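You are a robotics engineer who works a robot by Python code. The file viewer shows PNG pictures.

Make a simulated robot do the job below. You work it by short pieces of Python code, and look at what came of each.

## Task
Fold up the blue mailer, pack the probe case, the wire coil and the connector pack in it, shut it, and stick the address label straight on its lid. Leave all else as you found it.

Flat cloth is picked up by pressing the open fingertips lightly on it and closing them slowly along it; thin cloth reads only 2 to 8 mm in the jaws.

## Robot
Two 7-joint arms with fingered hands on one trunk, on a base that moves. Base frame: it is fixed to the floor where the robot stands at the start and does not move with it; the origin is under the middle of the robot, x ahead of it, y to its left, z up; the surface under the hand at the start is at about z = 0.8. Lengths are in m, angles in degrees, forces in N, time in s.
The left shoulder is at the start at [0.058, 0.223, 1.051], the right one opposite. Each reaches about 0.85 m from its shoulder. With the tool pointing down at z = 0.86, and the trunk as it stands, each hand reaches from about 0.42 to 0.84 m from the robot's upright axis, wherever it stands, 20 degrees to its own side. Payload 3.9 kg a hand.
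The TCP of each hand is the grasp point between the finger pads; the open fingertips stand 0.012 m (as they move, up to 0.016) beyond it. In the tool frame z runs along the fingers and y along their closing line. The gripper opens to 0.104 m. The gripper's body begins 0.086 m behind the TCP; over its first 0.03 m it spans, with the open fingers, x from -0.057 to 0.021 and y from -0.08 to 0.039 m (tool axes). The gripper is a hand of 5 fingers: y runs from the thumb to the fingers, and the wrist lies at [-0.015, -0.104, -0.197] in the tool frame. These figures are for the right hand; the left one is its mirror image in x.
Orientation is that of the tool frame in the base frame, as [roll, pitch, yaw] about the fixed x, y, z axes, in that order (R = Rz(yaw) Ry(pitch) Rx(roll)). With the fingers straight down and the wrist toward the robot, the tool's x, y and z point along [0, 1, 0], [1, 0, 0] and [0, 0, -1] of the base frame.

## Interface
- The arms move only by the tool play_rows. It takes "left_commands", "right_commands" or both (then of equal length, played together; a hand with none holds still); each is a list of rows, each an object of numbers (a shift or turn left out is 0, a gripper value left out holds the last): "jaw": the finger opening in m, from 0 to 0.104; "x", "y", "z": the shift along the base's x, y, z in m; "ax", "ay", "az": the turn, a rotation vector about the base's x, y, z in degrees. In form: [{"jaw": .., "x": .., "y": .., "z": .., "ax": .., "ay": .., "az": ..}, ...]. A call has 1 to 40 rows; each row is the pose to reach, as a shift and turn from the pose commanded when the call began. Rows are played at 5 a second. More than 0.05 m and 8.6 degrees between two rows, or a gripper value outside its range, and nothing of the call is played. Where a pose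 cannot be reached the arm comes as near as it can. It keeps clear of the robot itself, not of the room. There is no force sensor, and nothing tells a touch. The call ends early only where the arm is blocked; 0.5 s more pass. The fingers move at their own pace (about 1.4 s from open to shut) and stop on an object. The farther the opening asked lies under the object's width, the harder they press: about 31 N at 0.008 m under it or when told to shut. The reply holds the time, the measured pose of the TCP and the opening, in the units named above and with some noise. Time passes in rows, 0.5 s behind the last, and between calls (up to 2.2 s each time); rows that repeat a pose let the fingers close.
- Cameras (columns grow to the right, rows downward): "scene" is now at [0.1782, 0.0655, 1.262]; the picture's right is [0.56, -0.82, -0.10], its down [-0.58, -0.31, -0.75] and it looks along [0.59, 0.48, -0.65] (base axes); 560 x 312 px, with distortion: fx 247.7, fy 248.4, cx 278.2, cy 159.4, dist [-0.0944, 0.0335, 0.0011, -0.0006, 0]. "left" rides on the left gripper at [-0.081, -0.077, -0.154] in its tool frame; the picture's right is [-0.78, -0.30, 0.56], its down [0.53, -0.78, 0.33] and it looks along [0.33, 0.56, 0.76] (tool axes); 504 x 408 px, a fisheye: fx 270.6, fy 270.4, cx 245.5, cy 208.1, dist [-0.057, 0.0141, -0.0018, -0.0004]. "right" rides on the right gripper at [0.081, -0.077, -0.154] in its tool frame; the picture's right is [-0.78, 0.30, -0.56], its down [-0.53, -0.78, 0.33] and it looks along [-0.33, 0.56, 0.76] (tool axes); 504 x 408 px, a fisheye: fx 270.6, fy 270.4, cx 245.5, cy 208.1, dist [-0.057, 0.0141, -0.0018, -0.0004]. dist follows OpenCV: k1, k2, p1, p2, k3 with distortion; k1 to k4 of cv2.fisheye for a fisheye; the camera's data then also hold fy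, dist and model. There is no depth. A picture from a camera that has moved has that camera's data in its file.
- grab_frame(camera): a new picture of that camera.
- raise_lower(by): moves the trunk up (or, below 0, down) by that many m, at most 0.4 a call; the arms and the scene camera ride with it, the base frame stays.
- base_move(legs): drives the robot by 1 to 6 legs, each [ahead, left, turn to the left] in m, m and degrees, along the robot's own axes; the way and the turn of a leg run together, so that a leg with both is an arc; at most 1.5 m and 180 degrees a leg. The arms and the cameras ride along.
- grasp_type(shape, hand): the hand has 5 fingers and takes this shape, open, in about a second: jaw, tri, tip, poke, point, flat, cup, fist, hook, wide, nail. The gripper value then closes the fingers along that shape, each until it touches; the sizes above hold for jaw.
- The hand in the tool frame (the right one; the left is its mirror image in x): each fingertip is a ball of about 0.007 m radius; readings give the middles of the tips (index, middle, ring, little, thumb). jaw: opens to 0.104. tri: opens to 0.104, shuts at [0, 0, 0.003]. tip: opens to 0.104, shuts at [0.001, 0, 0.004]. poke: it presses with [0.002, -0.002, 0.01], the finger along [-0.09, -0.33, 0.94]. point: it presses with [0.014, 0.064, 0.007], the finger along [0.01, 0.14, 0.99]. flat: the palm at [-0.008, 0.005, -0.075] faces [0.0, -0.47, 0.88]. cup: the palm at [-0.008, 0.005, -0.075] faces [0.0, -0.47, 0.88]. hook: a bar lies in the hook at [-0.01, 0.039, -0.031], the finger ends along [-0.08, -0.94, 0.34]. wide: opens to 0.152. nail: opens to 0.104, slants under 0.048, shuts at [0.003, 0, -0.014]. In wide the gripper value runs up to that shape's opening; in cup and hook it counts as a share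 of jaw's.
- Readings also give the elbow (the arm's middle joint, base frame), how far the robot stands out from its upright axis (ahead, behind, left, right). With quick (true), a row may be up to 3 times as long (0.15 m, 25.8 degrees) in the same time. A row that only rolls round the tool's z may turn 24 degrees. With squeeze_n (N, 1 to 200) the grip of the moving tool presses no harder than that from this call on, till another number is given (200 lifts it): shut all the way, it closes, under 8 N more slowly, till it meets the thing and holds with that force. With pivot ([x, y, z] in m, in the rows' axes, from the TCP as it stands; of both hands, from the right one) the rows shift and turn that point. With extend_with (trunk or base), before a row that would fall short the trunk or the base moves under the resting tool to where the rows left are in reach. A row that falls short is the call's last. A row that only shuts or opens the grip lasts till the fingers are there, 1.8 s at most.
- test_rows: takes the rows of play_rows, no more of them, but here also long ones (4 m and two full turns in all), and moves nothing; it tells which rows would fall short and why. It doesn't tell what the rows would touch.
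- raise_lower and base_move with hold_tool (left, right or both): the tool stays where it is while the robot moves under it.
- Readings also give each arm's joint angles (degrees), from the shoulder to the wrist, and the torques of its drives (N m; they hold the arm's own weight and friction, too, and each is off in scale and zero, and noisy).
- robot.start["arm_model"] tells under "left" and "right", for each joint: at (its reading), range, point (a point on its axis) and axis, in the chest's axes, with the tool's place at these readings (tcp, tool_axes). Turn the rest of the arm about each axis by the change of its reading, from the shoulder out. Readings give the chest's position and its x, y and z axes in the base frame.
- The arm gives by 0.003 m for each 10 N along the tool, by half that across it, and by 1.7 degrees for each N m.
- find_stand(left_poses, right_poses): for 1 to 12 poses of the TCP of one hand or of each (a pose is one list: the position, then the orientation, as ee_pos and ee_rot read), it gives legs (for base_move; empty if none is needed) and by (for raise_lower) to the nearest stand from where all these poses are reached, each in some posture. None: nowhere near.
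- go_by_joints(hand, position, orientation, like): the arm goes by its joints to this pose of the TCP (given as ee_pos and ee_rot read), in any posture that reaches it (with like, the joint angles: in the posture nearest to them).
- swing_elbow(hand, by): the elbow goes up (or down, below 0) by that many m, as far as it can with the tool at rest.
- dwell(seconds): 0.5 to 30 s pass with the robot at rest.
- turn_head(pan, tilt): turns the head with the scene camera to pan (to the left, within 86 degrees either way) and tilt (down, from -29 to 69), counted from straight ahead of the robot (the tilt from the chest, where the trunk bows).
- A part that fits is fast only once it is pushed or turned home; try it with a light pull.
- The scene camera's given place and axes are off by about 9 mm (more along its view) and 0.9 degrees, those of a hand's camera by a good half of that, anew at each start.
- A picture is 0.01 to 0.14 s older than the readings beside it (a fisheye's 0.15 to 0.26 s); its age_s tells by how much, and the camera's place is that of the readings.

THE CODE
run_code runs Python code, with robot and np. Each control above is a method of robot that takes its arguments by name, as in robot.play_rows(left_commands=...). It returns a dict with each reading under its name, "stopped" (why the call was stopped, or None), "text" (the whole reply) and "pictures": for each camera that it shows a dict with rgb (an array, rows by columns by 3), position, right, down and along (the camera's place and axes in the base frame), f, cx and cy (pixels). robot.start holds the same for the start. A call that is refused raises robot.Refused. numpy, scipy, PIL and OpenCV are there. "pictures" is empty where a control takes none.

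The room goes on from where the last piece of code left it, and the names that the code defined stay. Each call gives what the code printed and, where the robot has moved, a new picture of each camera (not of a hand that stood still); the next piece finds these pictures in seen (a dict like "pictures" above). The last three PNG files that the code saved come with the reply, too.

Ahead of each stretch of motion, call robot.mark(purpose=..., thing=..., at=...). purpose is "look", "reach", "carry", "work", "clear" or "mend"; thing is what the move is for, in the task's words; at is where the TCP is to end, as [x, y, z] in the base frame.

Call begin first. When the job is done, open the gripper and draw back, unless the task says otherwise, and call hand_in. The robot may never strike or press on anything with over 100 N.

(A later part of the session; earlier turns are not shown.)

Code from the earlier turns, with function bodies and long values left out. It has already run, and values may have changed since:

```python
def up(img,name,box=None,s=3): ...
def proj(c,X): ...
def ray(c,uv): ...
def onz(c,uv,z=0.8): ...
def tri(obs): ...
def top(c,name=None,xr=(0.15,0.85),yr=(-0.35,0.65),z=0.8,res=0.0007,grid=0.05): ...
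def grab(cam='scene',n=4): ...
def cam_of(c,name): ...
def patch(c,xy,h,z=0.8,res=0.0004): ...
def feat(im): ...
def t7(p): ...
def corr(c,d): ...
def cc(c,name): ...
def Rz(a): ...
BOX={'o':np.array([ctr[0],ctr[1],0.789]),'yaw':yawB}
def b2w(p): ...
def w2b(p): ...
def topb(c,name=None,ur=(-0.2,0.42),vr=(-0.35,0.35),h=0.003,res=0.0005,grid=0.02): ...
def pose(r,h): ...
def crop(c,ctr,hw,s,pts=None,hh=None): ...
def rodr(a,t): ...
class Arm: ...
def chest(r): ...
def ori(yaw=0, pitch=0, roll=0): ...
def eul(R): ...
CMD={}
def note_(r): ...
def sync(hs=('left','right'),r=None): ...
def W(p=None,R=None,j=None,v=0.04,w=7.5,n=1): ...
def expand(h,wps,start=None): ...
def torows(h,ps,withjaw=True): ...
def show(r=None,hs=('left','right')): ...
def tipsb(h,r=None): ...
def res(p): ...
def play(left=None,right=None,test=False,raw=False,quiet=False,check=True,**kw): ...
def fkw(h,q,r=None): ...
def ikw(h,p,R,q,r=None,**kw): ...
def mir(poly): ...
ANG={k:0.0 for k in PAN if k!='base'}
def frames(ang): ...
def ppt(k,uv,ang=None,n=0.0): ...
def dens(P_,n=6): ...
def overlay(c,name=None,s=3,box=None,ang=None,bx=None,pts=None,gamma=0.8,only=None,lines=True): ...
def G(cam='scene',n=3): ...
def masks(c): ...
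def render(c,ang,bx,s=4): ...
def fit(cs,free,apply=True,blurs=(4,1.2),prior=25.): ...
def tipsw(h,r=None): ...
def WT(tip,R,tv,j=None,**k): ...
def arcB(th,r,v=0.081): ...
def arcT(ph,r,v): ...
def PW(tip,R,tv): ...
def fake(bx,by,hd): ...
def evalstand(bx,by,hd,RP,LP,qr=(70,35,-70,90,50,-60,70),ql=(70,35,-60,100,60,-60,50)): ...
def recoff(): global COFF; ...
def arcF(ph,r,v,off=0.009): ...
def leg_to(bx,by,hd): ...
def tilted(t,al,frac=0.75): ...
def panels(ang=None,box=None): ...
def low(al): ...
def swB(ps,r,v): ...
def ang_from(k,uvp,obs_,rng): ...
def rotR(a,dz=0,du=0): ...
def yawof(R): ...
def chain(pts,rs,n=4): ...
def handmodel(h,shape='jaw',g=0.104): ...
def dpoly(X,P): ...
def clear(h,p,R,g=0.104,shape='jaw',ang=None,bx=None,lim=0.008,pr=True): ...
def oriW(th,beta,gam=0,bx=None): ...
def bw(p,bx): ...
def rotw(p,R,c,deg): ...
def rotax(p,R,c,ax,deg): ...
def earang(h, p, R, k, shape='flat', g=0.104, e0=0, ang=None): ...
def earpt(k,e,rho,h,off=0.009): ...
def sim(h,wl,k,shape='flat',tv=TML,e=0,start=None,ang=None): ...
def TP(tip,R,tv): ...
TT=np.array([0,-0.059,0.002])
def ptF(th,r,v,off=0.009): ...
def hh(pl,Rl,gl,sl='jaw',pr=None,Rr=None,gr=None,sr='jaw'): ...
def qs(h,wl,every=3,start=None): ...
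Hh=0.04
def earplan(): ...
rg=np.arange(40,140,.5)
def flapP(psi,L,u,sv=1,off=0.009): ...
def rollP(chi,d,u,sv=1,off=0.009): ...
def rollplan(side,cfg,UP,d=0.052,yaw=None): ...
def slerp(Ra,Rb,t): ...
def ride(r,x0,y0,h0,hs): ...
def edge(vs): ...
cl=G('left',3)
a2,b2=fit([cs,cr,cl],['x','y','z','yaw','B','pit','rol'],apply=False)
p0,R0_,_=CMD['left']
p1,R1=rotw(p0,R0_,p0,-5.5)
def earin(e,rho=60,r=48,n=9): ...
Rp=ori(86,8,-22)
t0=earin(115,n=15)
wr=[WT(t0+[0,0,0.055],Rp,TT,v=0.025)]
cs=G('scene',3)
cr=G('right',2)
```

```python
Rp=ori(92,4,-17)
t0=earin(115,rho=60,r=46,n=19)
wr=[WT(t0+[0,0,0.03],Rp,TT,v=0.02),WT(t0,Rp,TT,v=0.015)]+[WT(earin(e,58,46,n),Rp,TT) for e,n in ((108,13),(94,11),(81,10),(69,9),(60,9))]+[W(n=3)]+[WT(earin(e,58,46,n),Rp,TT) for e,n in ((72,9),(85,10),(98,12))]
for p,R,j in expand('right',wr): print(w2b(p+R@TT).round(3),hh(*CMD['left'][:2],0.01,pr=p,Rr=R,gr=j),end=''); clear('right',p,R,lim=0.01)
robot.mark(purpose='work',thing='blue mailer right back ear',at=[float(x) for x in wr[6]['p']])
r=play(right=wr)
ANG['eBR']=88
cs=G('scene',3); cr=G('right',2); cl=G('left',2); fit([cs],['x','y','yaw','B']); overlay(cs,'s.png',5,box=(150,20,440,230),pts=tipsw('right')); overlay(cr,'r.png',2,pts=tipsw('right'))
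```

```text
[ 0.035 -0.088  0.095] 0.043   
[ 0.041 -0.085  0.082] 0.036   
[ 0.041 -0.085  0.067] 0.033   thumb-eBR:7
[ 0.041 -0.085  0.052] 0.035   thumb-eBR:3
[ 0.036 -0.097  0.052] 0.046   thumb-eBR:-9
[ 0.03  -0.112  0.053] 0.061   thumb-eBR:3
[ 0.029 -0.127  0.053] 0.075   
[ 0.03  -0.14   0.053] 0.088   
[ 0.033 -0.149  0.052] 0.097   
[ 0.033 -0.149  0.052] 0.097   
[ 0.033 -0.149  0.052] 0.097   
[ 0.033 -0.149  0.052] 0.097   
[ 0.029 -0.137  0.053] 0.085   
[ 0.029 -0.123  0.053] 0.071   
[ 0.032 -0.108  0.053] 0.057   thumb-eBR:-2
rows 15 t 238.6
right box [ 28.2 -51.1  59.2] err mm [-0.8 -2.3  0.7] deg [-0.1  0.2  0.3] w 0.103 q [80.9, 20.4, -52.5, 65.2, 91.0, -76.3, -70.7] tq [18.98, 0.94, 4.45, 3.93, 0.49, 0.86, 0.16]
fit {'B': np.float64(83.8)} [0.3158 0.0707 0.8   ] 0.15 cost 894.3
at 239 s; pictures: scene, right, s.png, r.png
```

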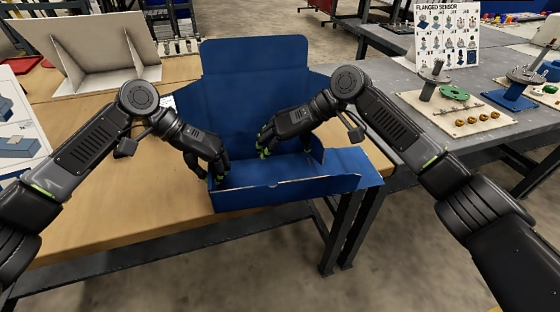

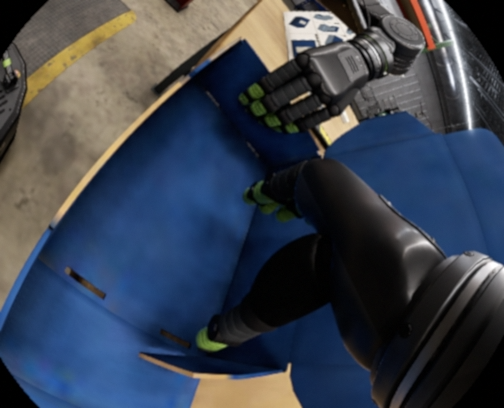

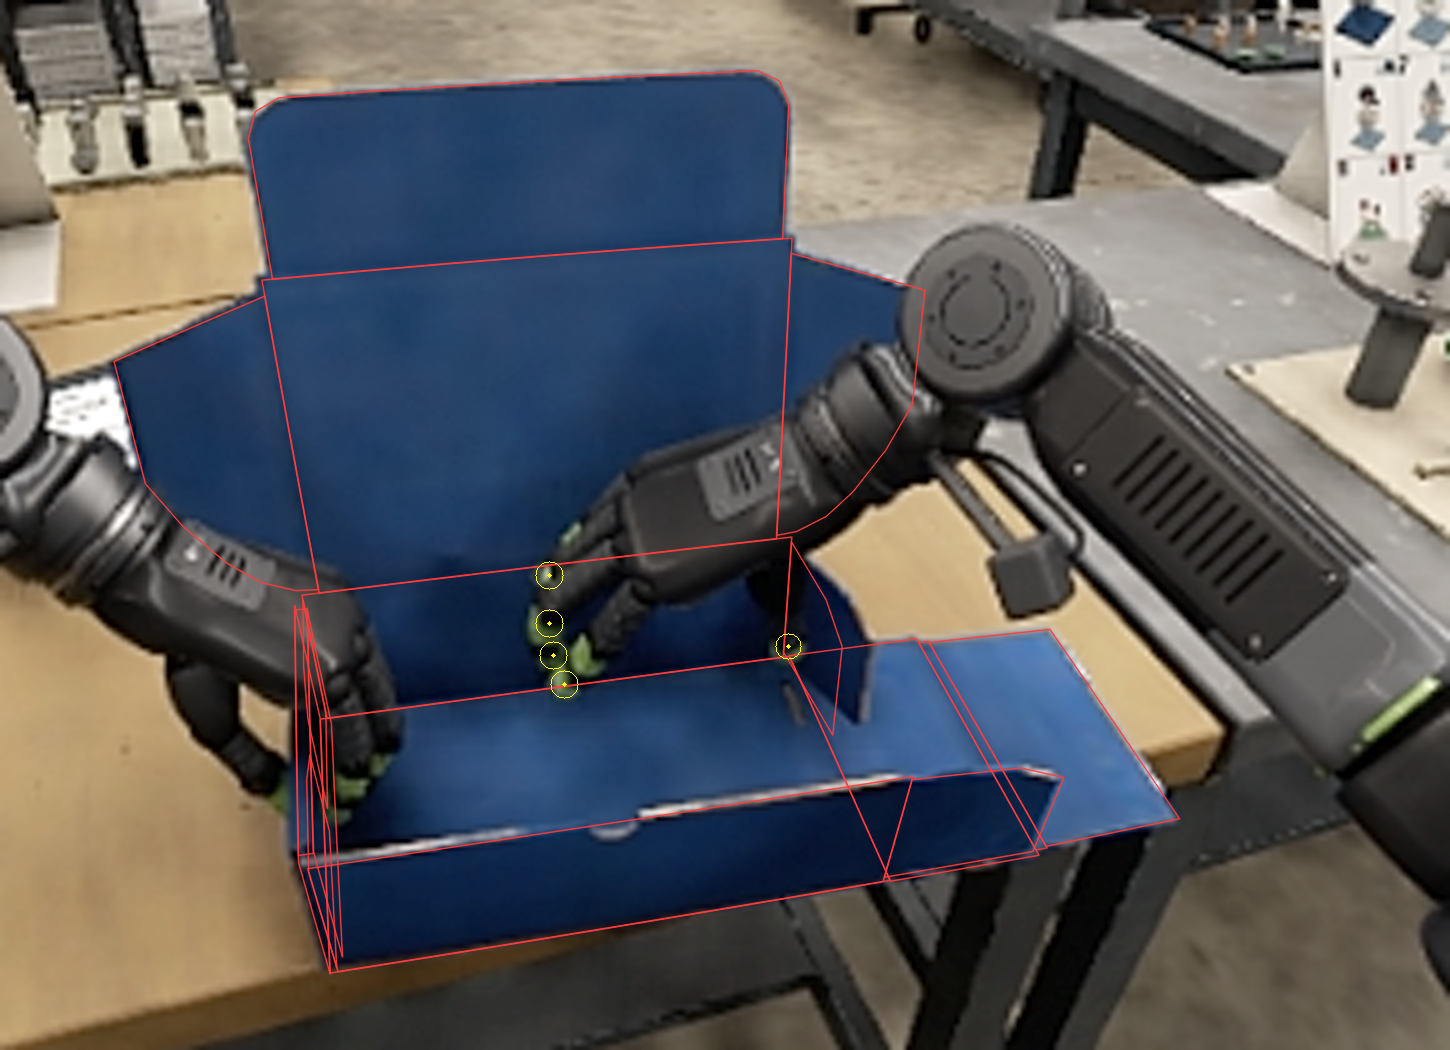

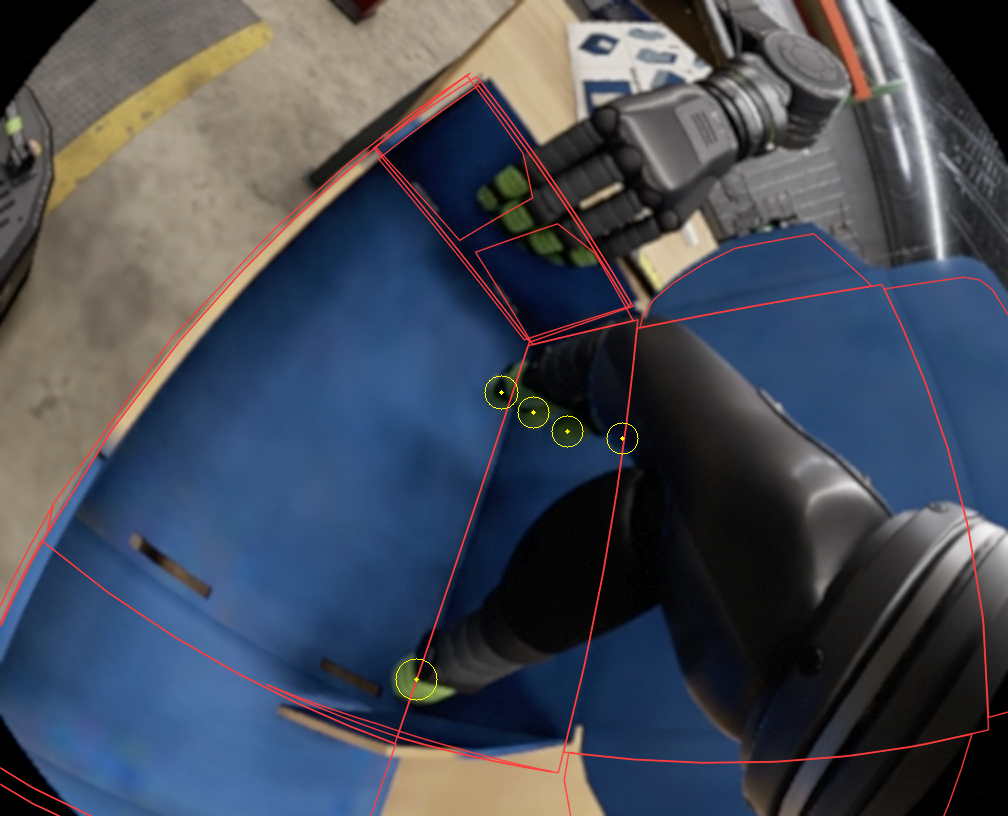

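```python
print(ang_from('eBR',(85.5,-204.5),[(cs,(150+861/5-.4,20+722/5-.4))],rg))
fit([cs,cr],['x','y','yaw'])
ANG['eBR']=76
def earo(k,e,rho=60,r=39,n=-9):
    A=dict(ANG); A[k]=e; su=1 if k[1]=='B' else -1; sv=1 if k[2]=='L' else -1
    return ppt(k,(su*(82.3+r),sv*(127.5+rho)),A,n=n)
Ro=ori(88,36,-20)
A=[WT([0.03,-0.112,0.10],ori(91,10,-18),TT,v=0.025),WT([0.028,-0.168,0.09],ori(89,27,-19),TT,v=0.03),WT([0.028,-0.172,0.045],Ro,TT,v=0.025)]
A+=[WT(earo('eBR',e),Ro,TT) for e in (76,94,111,128)]+[W(n=4)]
A2=[WT([0.022,-0.13,Hh],ori(86,36,-18),TT,v=0.02),WT([0.005,-0.185,Hh],ori(78,35,-12),TT,v=0.03),WT([-0.045,-0.232,Hh],ori(64,34,-5),TT),WT([-0.10,-0.23,Hh],ori(52,34),TT,v=0.03),WT([-0.112,-0.192,Hh],ori(48,34),TT)]
sim('right',A,'eBR','jaw',TT,e=76); sim('right',A2,'eFR','jaw',TT,start=expand('right',A)[-1],ang={'eBR':85})
print(min(hh(*CMD['left'][:2],0.01,pr=p,Rr=R,gr=j) for p,R,j in expand('right',A)))
qs('right',A+A2); r=play(right=A+A2,test=True)
```

```text
(np.float64(0.9779148506332253), np.float64(74.5))
fit {} [0.3187 0.0771 0.8   ] 0.29 cost 1762.6
0 [ 0.03  -0.113  0.068] 76.0   
1 [ 0.03  -0.112  0.084] 76.0   
2 [ 0.03  -0.112  0.1  ] 76.0   
3 [ 0.029 -0.131  0.096] 76.0   
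4 [ 0.029 -0.15   0.093] 76.0   
5 [ 0.028 -0.168  0.09 ] 76.0   
6 [ 0.028 -0.17   0.067] 76.0   
7 [ 0.028 -0.172  0.045] 76.0   
8 [ 0.031 -0.151  0.046] 76.0   thumb-eBR:1
9 [ 0.027 -0.132  0.046] 93.0   thumb-eBR:0
10 [ 0.028 -0.114  0.046] 110.0   thumb-eBR:0
11 [ 0.034 -0.098  0.045] 127.0   thumb-eBR:0
12 [ 0.034 -0.098  0.045] 127.0   thumb-eBR:0
13 [ 0.034 -0.098  0.045] 127.0   thumb-eBR:0
14 [ 0.034 -0.098  0.045] 127.0   thumb-eBR:0
15 [ 0.034 -0.098  0.045] 127.0   thumb-eBR:0
0 [ 0.028 -0.114  0.043] 0.0   thumb-eBR:-8
1 [ 0.022 -0.13   0.04 ] 0.0   thumb-eBR:-8
2 [ 0.013 -0.158  0.04 ] 0.0   
3 [ 0.005 -0.185  0.04 ] 0.0   
4 [-0.02  -0.209  0.04 ] 0.0   
5 [-0.045 -0.232  0.04 ] 0.0   
6 [-0.073 -0.231  0.04 ] 0.0   
7 [-0.1  -0.23  0.04] 0.0   
8 [-0.112 -0.192  0.04 ] 0.0   
0.057
0 [ 85.  23. -60.  65.  99. -72. -70.] 0.0
3 [ 84.  26. -53.  65. 106. -73. -72.] 0.0
6 [ 72.  28. -37.  61. 112. -74. -82.] 0.0
9 [ 67.  25. -34.  65. 111. -70. -82.] 0.0
12 [ 68.  22. -37.  65. 109. -66. -80.] 0.0
15 [ 68.  22. -37.  65. 109. -66. -80.] 0.0
18 [ 65.  28. -34.  66. 111. -70. -77.] 0.0
21 [ 56.  41. -28.  80. 109. -65. -61.] 0.0
24 [ 44.  52. -28. 107.  96. -45. -33.] 0.0
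25 rows: every row is in reach
right fingertips at the last pose, as now bent (base frame): [[0.267, -0.041, 0.905], [0.281, -0.051, 0.905], [0.293, -0.063, 0.907], [0.295, -0.083, 0.923], [0.207, -0.118, 0.84]]
at 239 s; pictures: scene
```

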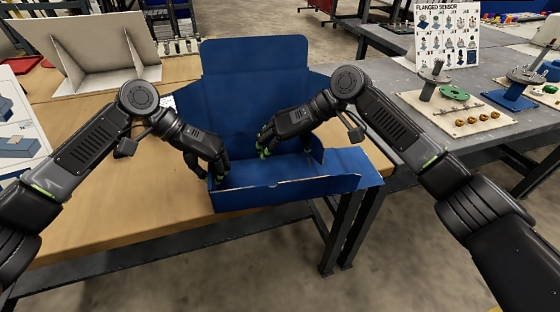

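```python
BOX['o']=np.array([0.317,0.0745,0.8]); BOX['yaw']=np.radians(0.2)
A=[WT([0.03,-0.112,0.10],ori(91,10,-18),TT,v=0.025),WT([0.028,-0.168,0.09],ori(89,27,-19),TT,v=0.03),WT([0.028,-0.172,0.045],Ro,TT,v=0.025)]
A+=[WT(earo('eBR',e),Ro,TT) for e in (76,94,111,127)]+[W(n=4)]
A2=[WT([0.022,-0.13,Hh],ori(86,36,-18),TT,v=0.02),WT([0.005,-0.185,Hh],ori(78,35,-12),TT,v=0.03),WT([-0.045,-0.232,Hh],ori(64,34,-5),TT),WT([-0.10,-0.23,Hh],ori(52,34),TT,v=0.03),WT([-0.116,-0.192,Hh],ori(48,34),TT)]
robot.mark(purpose='work',thing='blue mailer right back ear',at=[float(x) for x in A[-2]['p']])
r=play(right=A+A2)
ANG['eBR']=86
cs=G('scene',3); cr=G('right',2); cl=G('left',2); fit([cs],['x','y','yaw','B']); overlay(cs,'s.png',5,box=(150,20,440,230),pts=tipsw('right')); overlay(cr,'r.png',2,pts=tipsw('right')); print(tipsb('left').round(4))
```

```text
rows 25 t 244.8
right box [ -82.9 -157.1   75.5] err mm [ 1.1 -0.6  0.8] deg [ 0.1  0.1 -0.1] w 0.0977 q [45.2, 55.9, -31.8, 107.7, 100.1, -40.4, -35.0] tq [10.58, 7.94, 5.54, 3.9, 0.38, 1.37, 0.11]
fit {'B': np.float64(85.9)} [0.3208 0.0725 0.8   ] -0.56 cost 932.9
[[-0.0274  0.1218  0.0422]
 [-0.013   0.1212  0.0414]
 [ 0.0042  0.1192  0.0443]
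 [ 0.0172  0.1153  0.0574]
 [-0.0195  0.1406  0.0418]]
at 245 s; pictures: scene, right, s.png, r.png
```

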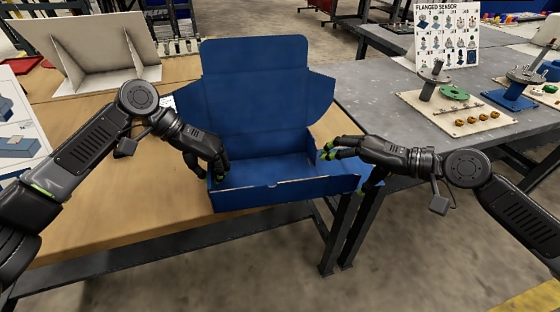

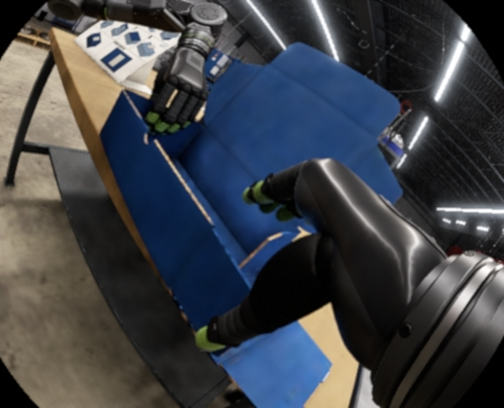

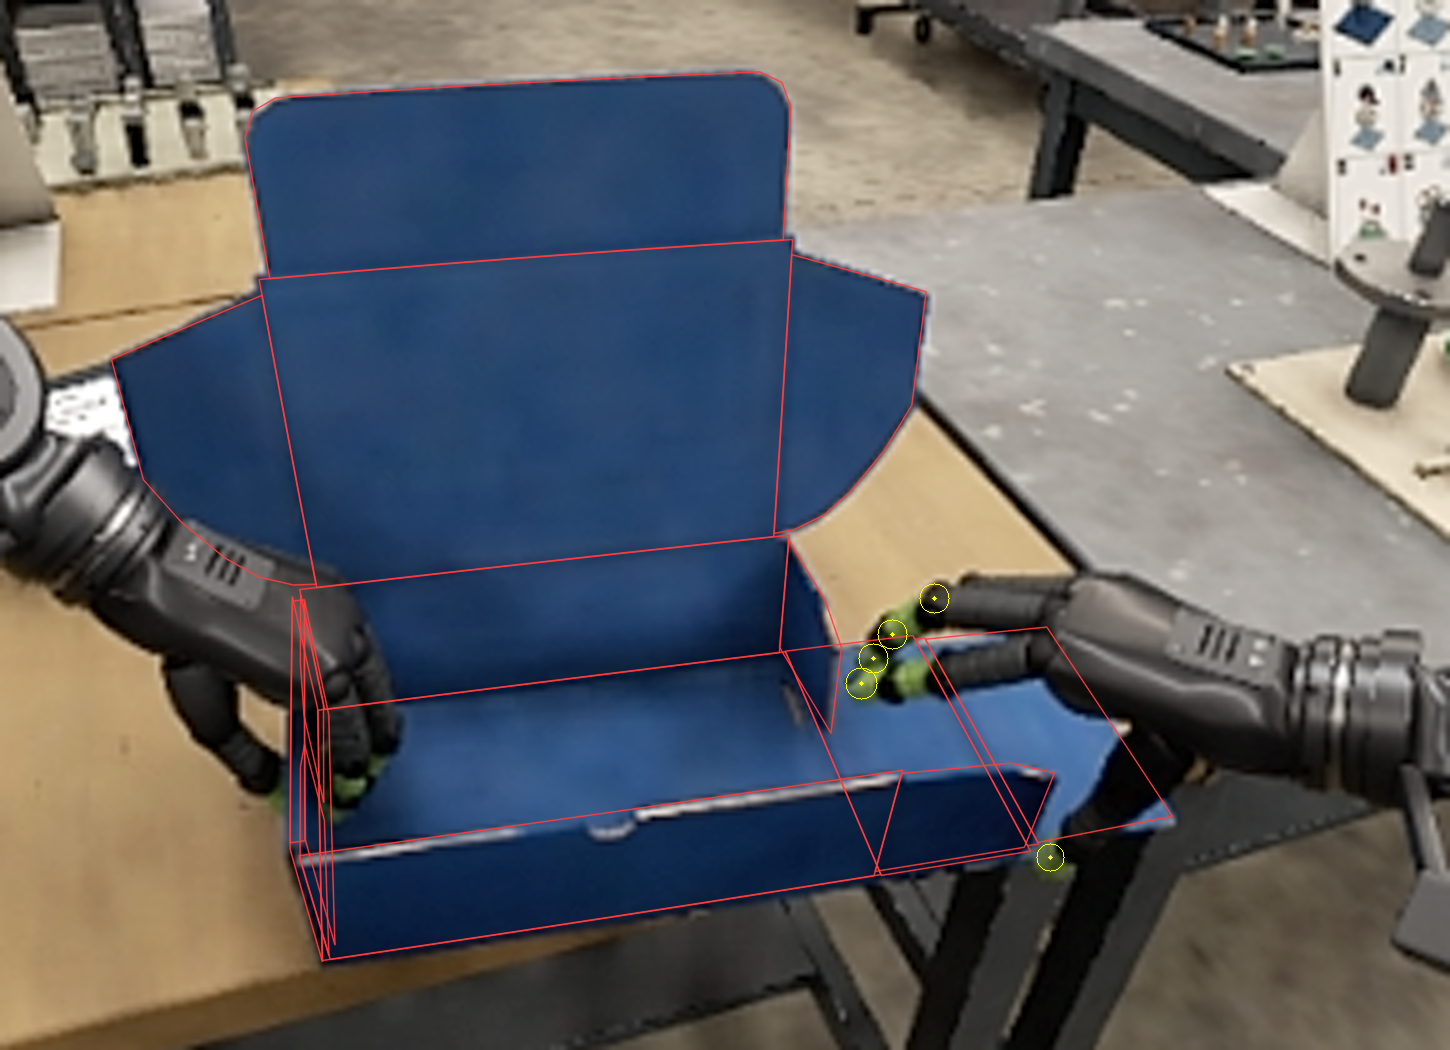

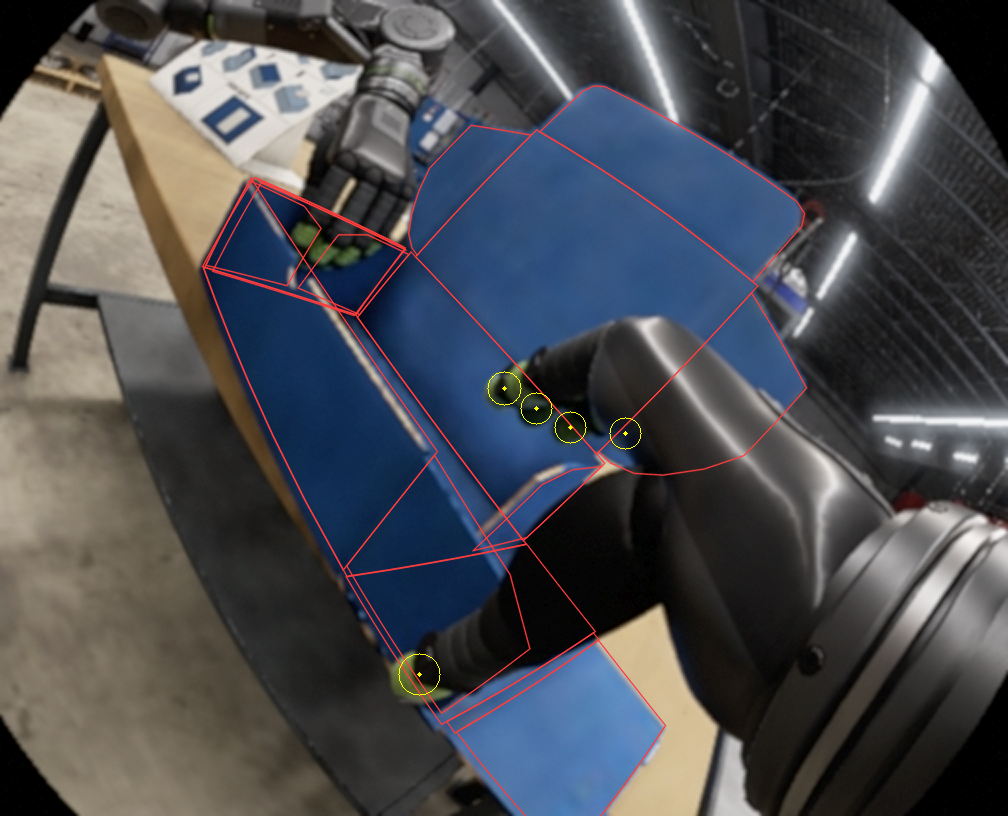

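```python
BOX['o']=np.array([0.3185,0.0735,0.8]); BOX['yaw']=np.radians(-0.2); ANG.update(eBR=87,B=85,F=87)
A=[WT(earo('eFR',e,58),ori(y,34,-ro),TT) for e,y,ro in ((0,48,0),(18,51,0),(38,56,2),(58,63,4),(78,70,6),(96,76,8),(114,81,8),(131,85,8))]+[W(n=4)]
UF=-0.058
A2=[WT([-0.024,-0.135,Hh],ori(82,36,-8),TT,v=0.02),WT([-0.03,-0.22,Hh],ori(78,45,-4),TT,v=0.045),WT([-0.05,-0.305,0.03],ori(76,55),TT,v=0.045),WT([UF,-0.325,-0.008],ori(75,60),TT),WT([UF,-0.31,-0.028],ori(75,60),TT)]
sim('right',A+A2,'eFR','jaw',TT); print(edge((-0.32,-0.27)))
robot.mark(purpose='work',thing='blue mailer right front ear',at=[float(x) for x in A[7]['p']])
r=play(right=A+A2)
ANG['eFR']=84
cs=G('scene',3); cr=G('right',2); cl=G('left',2); fit([cs],['x','y','yaw']); overlay(cs,'s.png',5,box=(150,20,440,230),pts=tipsw('right')); overlay(cr,'r.png',2,pts=tipsw('right')); overlay(cl,'l.png',4,box=(100,20,350,240)); print(edge((-0.32,-0.27)))
```

```text
0 [-0.093 -0.186  0.04 ] 0.0   thumb-eFR:1
1 [-0.075 -0.185  0.041] 17.0   thumb-eFR:0
2 [-0.055 -0.179  0.042] 37.0   thumb-eFR:0
3 [-0.04  -0.166  0.043] 57.0   thumb-eFR:0
4 [-0.029 -0.148  0.043] 77.0   thumb-eFR:0
5 [-0.026 -0.13   0.044] 95.0   thumb-eFR:0
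6 [-0.027 -0.112  0.043] 113.0   thumb-eFR:0
7 [-0.034 -0.096  0.043] 130.0   thumb-eFR:0
8 [-0.034 -0.096  0.043] 130.0   thumb-eFR:0
9 [-0.034 -0.096  0.043] 130.0   thumb-eFR:0
10 [-0.034 -0.096  0.043] 130.0   thumb-eFR:0
11 [-0.034 -0.096  0.043] 130.0   thumb-eFR:0
12 [-0.031 -0.109  0.042] 130.0   
13 [-0.027 -0.122  0.041] 130.0   
14 [-0.024 -0.135  0.04 ] 130.0   
15 [-0.026 -0.163  0.04 ] 130.0   
16 [-0.028 -0.192  0.04 ] 130.0   
17 [-0.03 -0.22  0.04] 130.0   
18 [-0.037 -0.248  0.037] 130.0   
19 [-0.043 -0.277  0.033] 130.0   
20 [-0.05  -0.305  0.03 ] 130.0   
21 [-0.054 -0.315  0.011] 130.0   
22 [-0.058 -0.325 -0.008] 130.0   
23 [-0.058 -0.31  -0.028] 130.0   
[(-0.32, -0.026), (-0.27, -0.031)]
24 rows: right hand would fall short: row 23, 24 (row 23: the arm is stretched; short by 0.023 m and 3.0 degrees; the last pose is in reach with the trunk moved by -0.1 m; with extend_with the robot looks for a place from which the rows are in reach)
right fingertips at the last pose, as now bent (base frame): [[0.268, -0.18, 0.872], [0.285, -0.182, 0.874], [0.301, -0.189, 0.875], [0.311, -0.211, 0.884], [0.259, -0.239, 0.772]]
Traceback (most recent call last):
  File "code104", line 7, in <module>
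    r=play(right=A+A2)
  File "code15", line 13, in play
    raise Exception('not played')
Exception: not played
at 245 s; pictures: scene
```

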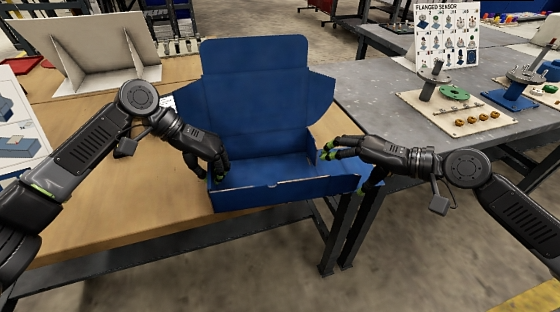

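```python
UF=-0.054
A2=[WT([-0.024,-0.135,Hh],ori(82,36,-8),TT,v=0.02),WT([-0.035,-0.22,Hh],ori(70,45,-4),TT,v=0.045),WT([-0.07,-0.298,0.03],ori(58,55),TT,v=0.045),WT([-0.085,-0.315,-0.008],ori(54,60),TT),WT([-0.078,-0.30,-0.028],ori(54,60),TT)]
for p,R,j in expand('right',A+A2)[-7:]: clear('right',p,R,ang={'eFR':84},lim=0.015)
L_=[WT([UF,-0.266,-0.027],ori(55,60),TT,v=0.025),WT([UF,-0.265,-0.012],ori(56,60),TT)]+[WT(flapP(ps,L,UF,-1),ori(y,pi),TT) for ps,L,y,pi in ((6,0.134,57,59),(16,0.134,59,57),(27,0.133,62,54),(38,0.133,65,51),(49,0.132,69,48),(60,0.132,73,45),(70,0.131,77,42),(80,0.131,80,40),(90,0.131,82,38),(100,0.130,84,36))]
r=play(right=A+A2+L_,test=True)
r=play(right=A+A2)
ANG['eFR']=84
cs=G('scene',3); cr=G('right',2); cl=G('left',2); fit([cs],['x','y','yaw']); overlay(cs,'s.png',5,box=(150,20,440,230),pts=tipsw('right')); overlay(cr,'r.png',2,pts=tipsw('right')); overlay(cl,'l.png',4,box=(100,20,350,240)); print(edge((-0.32,-0.27)))
```

```text
thumb-iR:10
   
   
37 rows: every row is in reach
right fingertips at the last pose, as now bent (base frame): [[0.268, 0.049, 0.999], [0.285, 0.049, 0.999], [0.302, 0.046, 1.002], [0.315, 0.031, 1.017], [0.263, -0.046, 0.931]]
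rows 24 t 250.7
right box [ -63.3 -280.4   25.6] err mm [-1.6 -2.9  1.5] deg [-0.3  0.1  0.2] w 0.0977 q [35.4, 40.2, -8.6, 66.9, 137.0, -70.4, -90.7] tq [11.79, 9.23, 3.65, 6.29, 0.95, 0.27, 0.17]
fit {} [0.3188 0.0724 0.8   ] -0.2 cost 929.7
[(-0.32, -0.026), (-0.27, -0.032)]
at 251 s; pictures: scene, right, s.png, r.png, l.png
```

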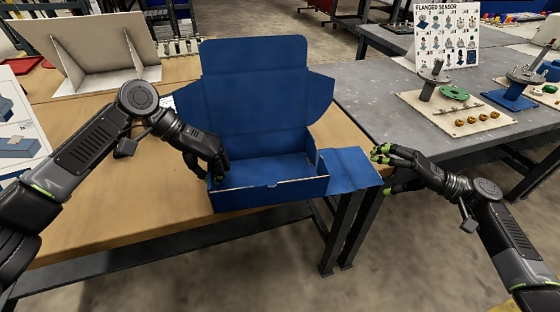

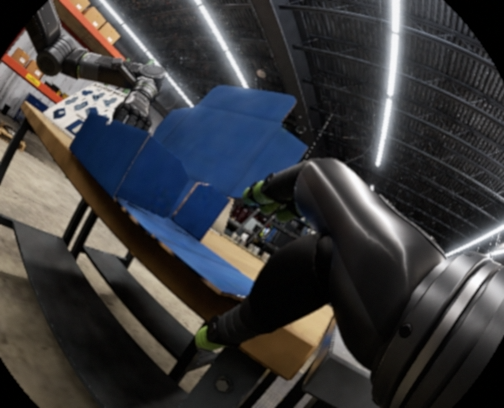

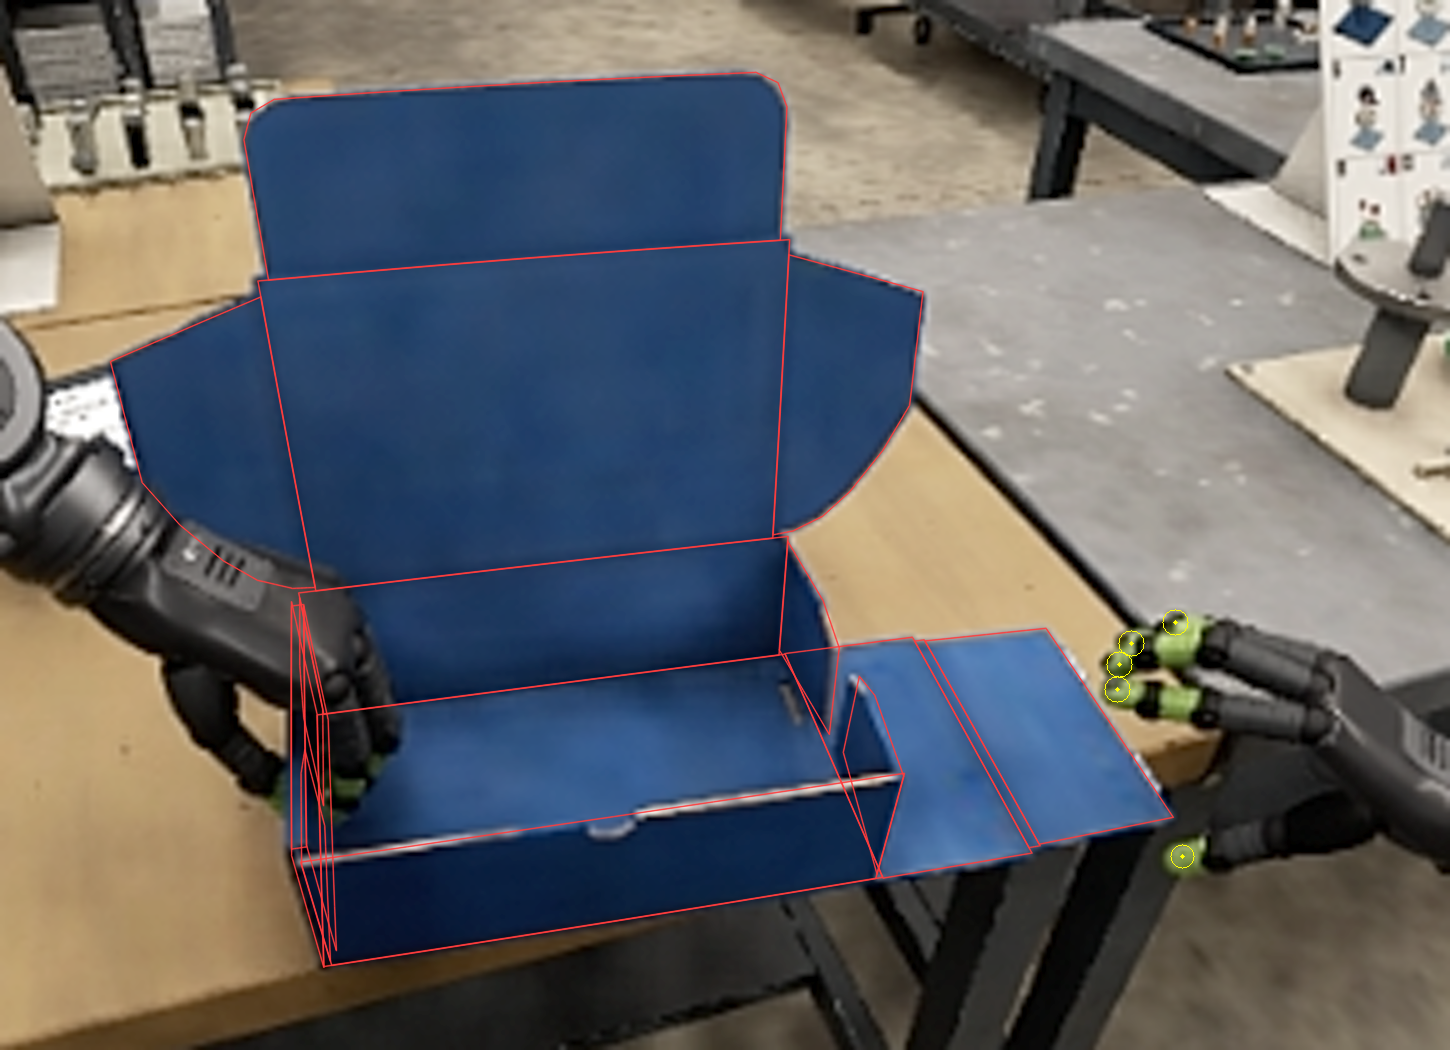

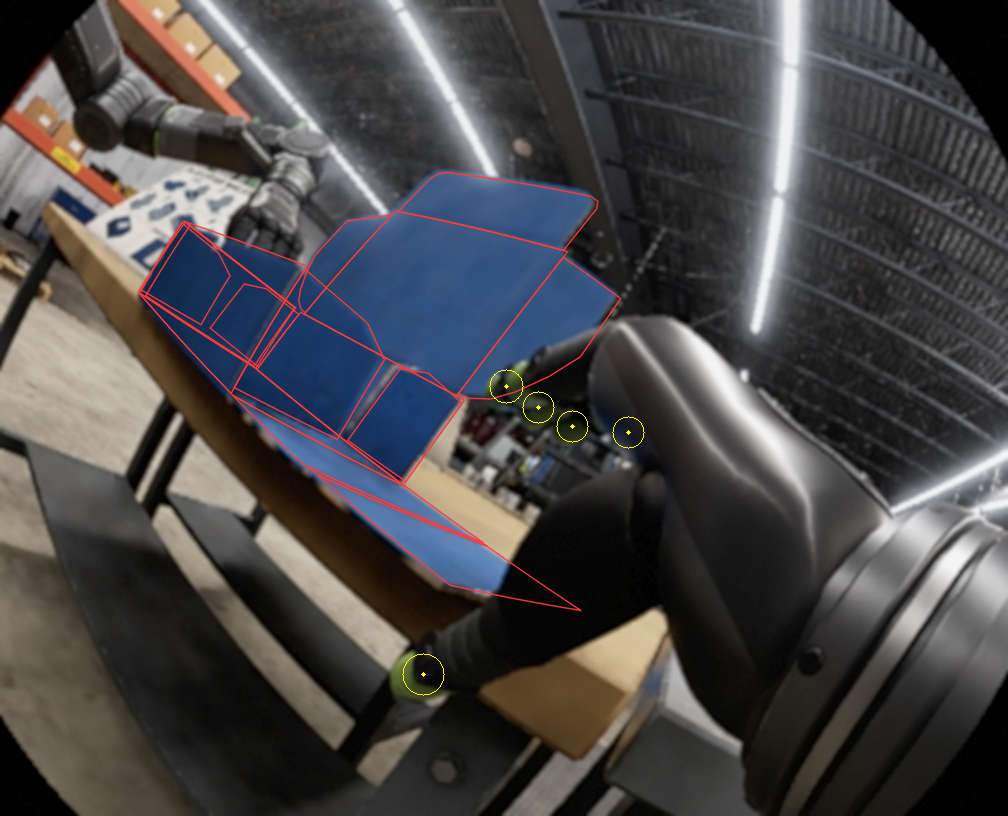

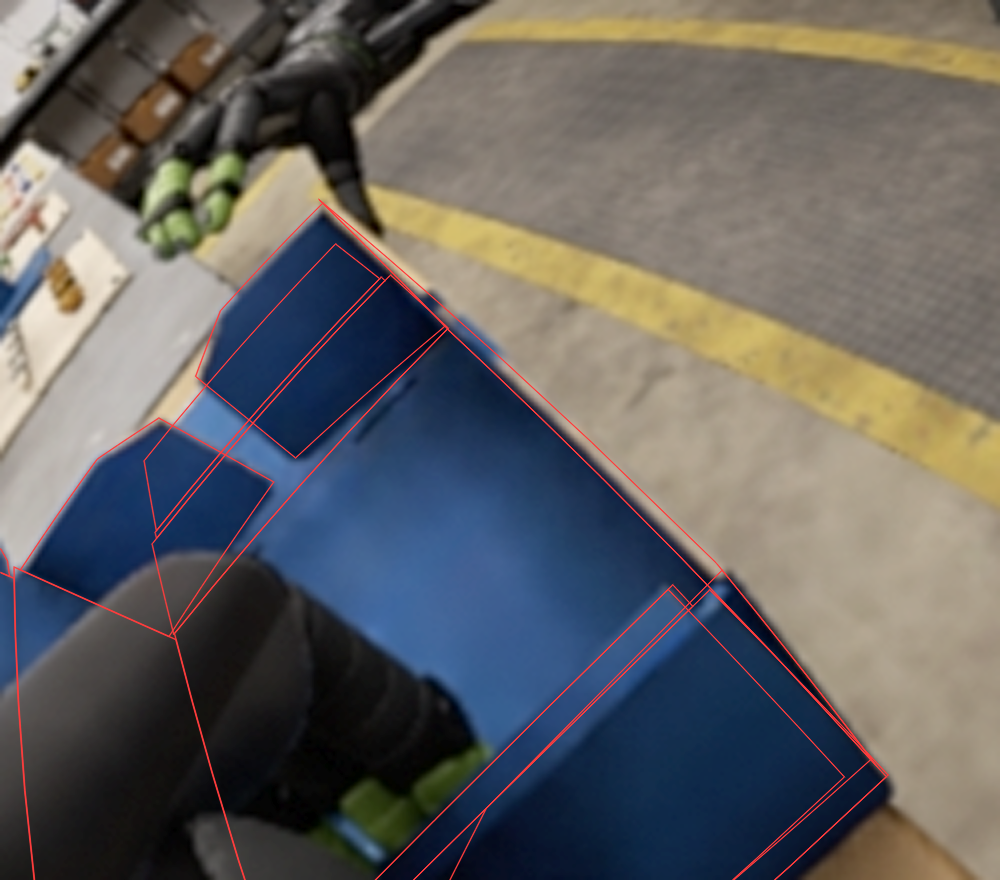

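```python
L_=[WT([UF,-0.266,-0.027],ori(55,60),TT,v=0.025),WT([UF,-0.265,-0.012],ori(56,60),TT)]+[WT(flapP(ps,L,UF,-1),ori(y,pi),TT) for ps,L,y,pi in ((6,0.134,57,59),(16,0.134,59,57),(27,0.133,62,54),(38,0.133,65,51),(49,0.132,69,48),(60,0.132,73,45),(70,0.131,77,42),(80,0.131,80,40),(90,0.131,82,38),(100,0.130,84,36))]
robot.mark(purpose='work',thing='blue mailer right side flap',at=[float(x) for x in L_[-1]['p']])
r=play(right=L_); show(r,['left'])
ANG.update(oR=89,sR=11,iR=11,eFR=89,eBR=89)
cs=G('scene',3); cr=G('right',2); cl=G('left',2); fit([cs],['x','y','yaw','rol']); overlay(cs,'s.png',5,box=(150,20,440,230),pts=tipsw('right')); overlay(cr,'r.png',2,pts=tipsw('right')); overlay(cl,'l.png',4,box=(80,0,350,240),gamma=0.6)
```

```text
rows 13 t 253.8
right box [-50.4 -72.6 167.5] err mm [-1.3 -1.7  0.4] deg [-0.3  0.  -0.2] w 0.099 q [73.4, 31.6, -37.4, 76.2, 118.9, -77.9, -57.0] tq [17.18, 0.79, 4.28, 4.07, 1.08, 1.11, 0.1]
left box [-17.8 130.3  43.7] err mm [-1.6  0.7  1.6] deg [-0.3  0.1  0.2] w 0.0054 q [80.2, 31.9, -56.5, 74.0, 100.1, -85.3, -57.5] tq [15.25, 0.18, 4.58, 2.52, 0.63, 0.26, -0.14]
fit {'rol': np.float64(-3.2)} [0.3371 0.0713 0.8   ] 1.46 cost 964.9
at 254 s; pictures: scene, right, s.png, r.png, l.png
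```

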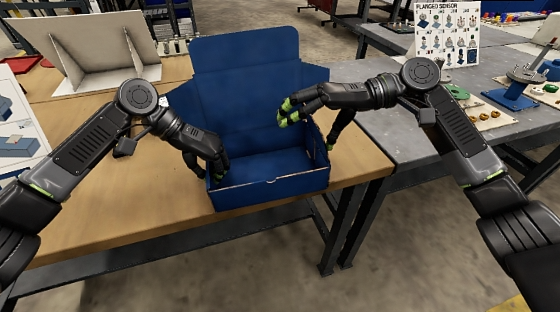

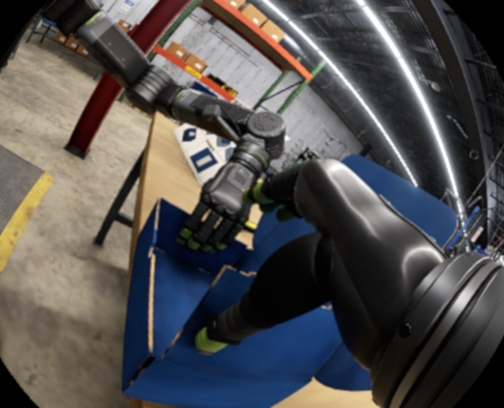

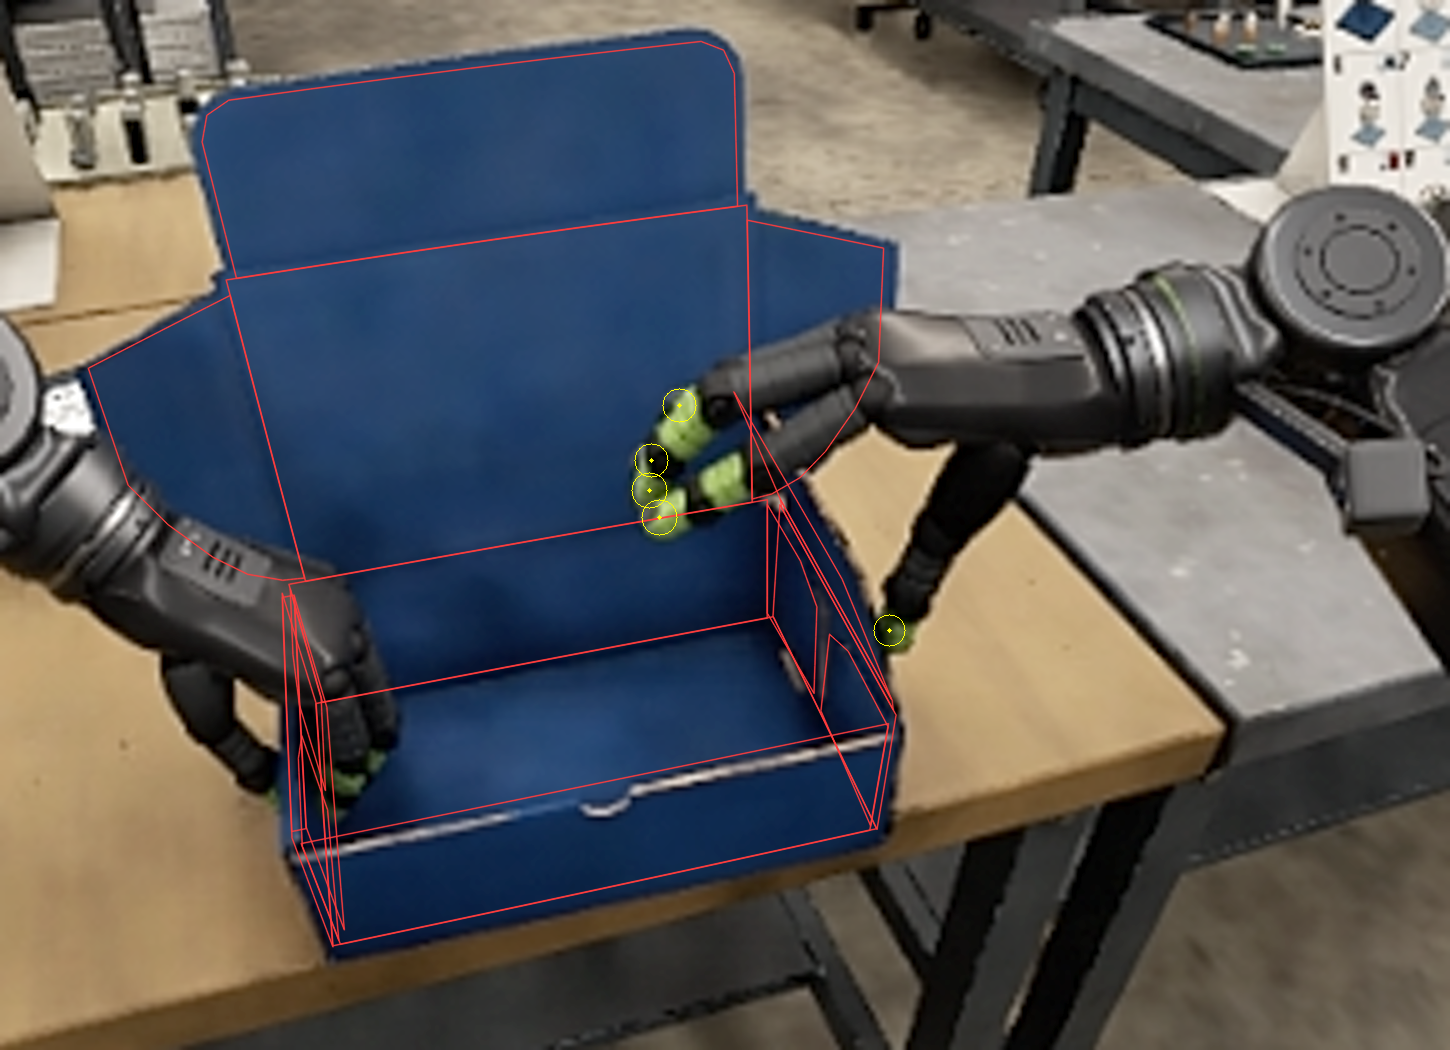

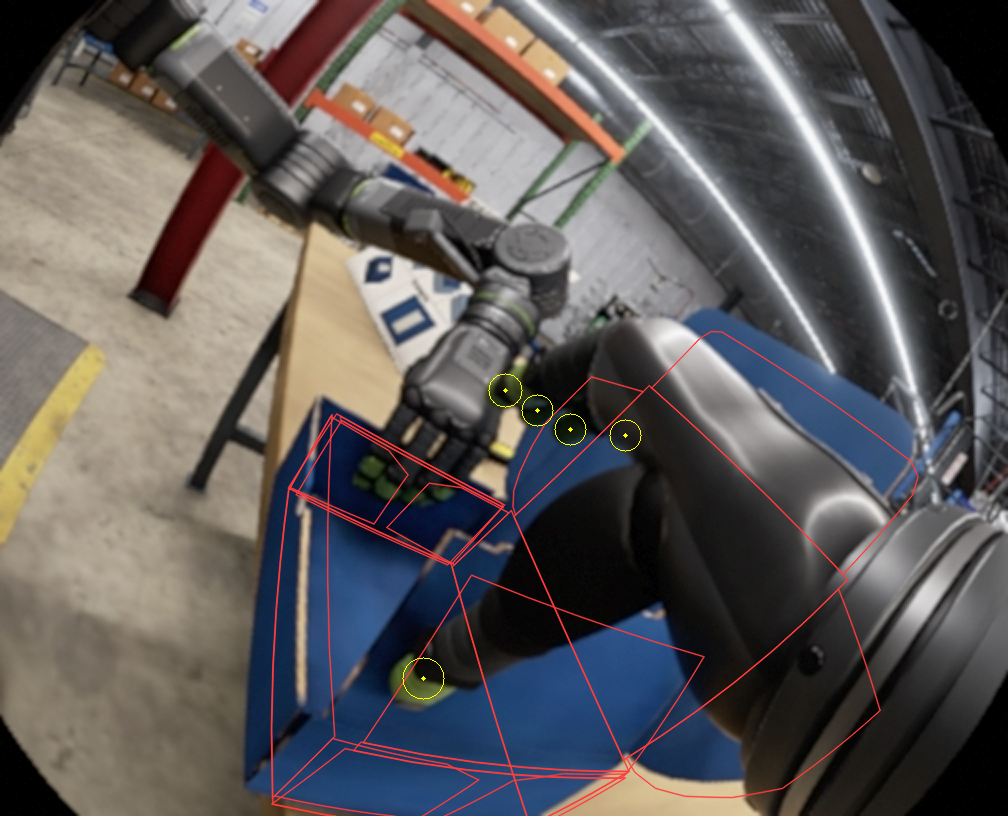

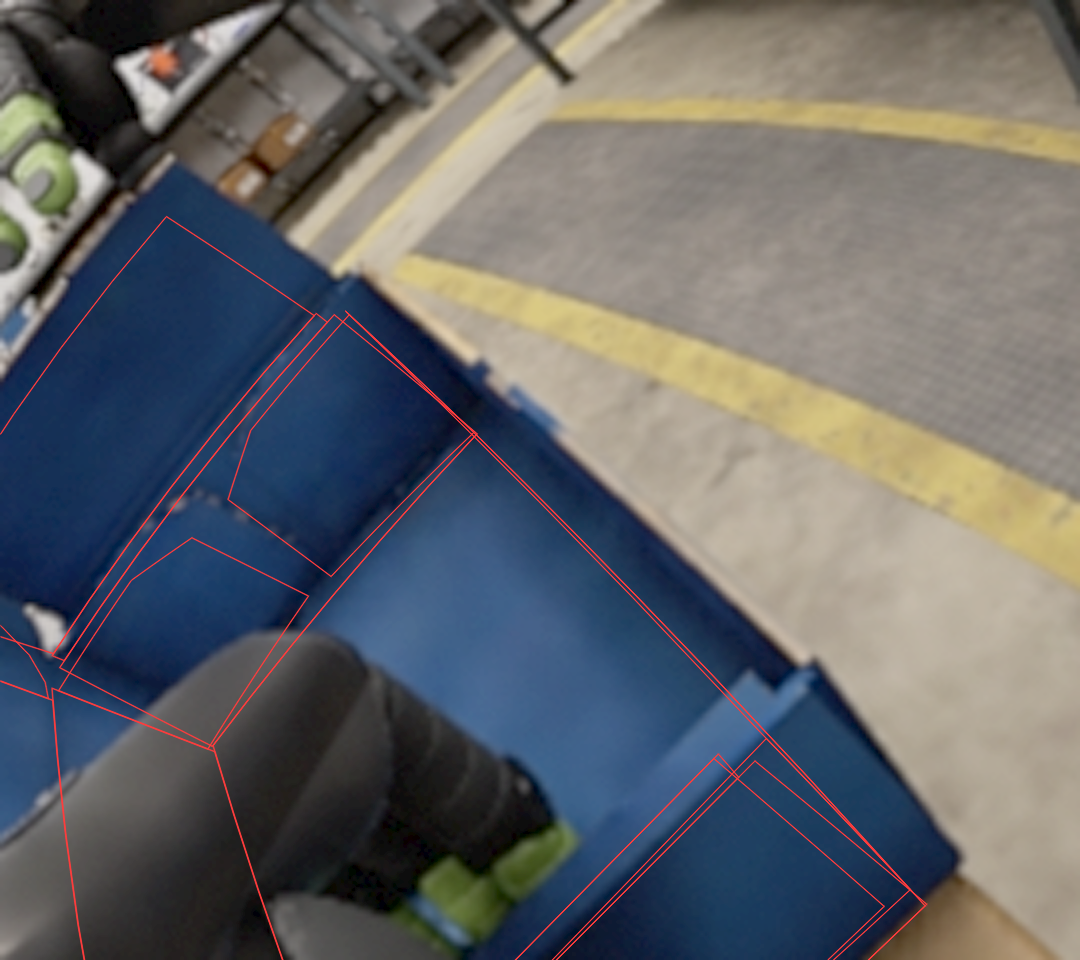

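```python
BOX['o']=np.array([0.321,0.073,0.807]); ANG['rol']=-3
fit([cs,cr,cl],['x','y','z','yaw','rol','pit','iR'])
overlay(cs,'s.png',5,box=(150,20,440,230),pts=tipsw('right')); overlay(cr,'r.png',2,pts=tipsw('right'))
print({k:(np.array([w2b(x) for x in P])+[0,0,BOX['o'][2]-0.8]).round(3).tolist() for k,P in panels().items() if k in('base','iR')}); print(tipsb('right').round(3))
```

```text
fit {'rol': np.float64(-4.1), 'pit': np.float64(-1.3), 'iR': np.float64(8.0)} [0.3248 0.0724 0.8084] 0.82 cost 1818.8
{'base': [[-0.082, -0.131, 0.017], [0.082, -0.131, 0.021], [0.082, 0.131, 0.002], [-0.082, 0.131, -0.002]], 'iR': [[-0.08, -0.125, 0.1], [0.076, -0.125, 0.104], [0.072, -0.096, 0.174], [-0.079, -0.096, 0.171]]}
[[-0.058 -0.023  0.19 ]
 [-0.04  -0.023  0.19 ]
 [-0.024 -0.028  0.193]
 [-0.011 -0.042  0.208]
 [-0.064 -0.121  0.124]]
at 254 s; pictures: s.png, r.png
```

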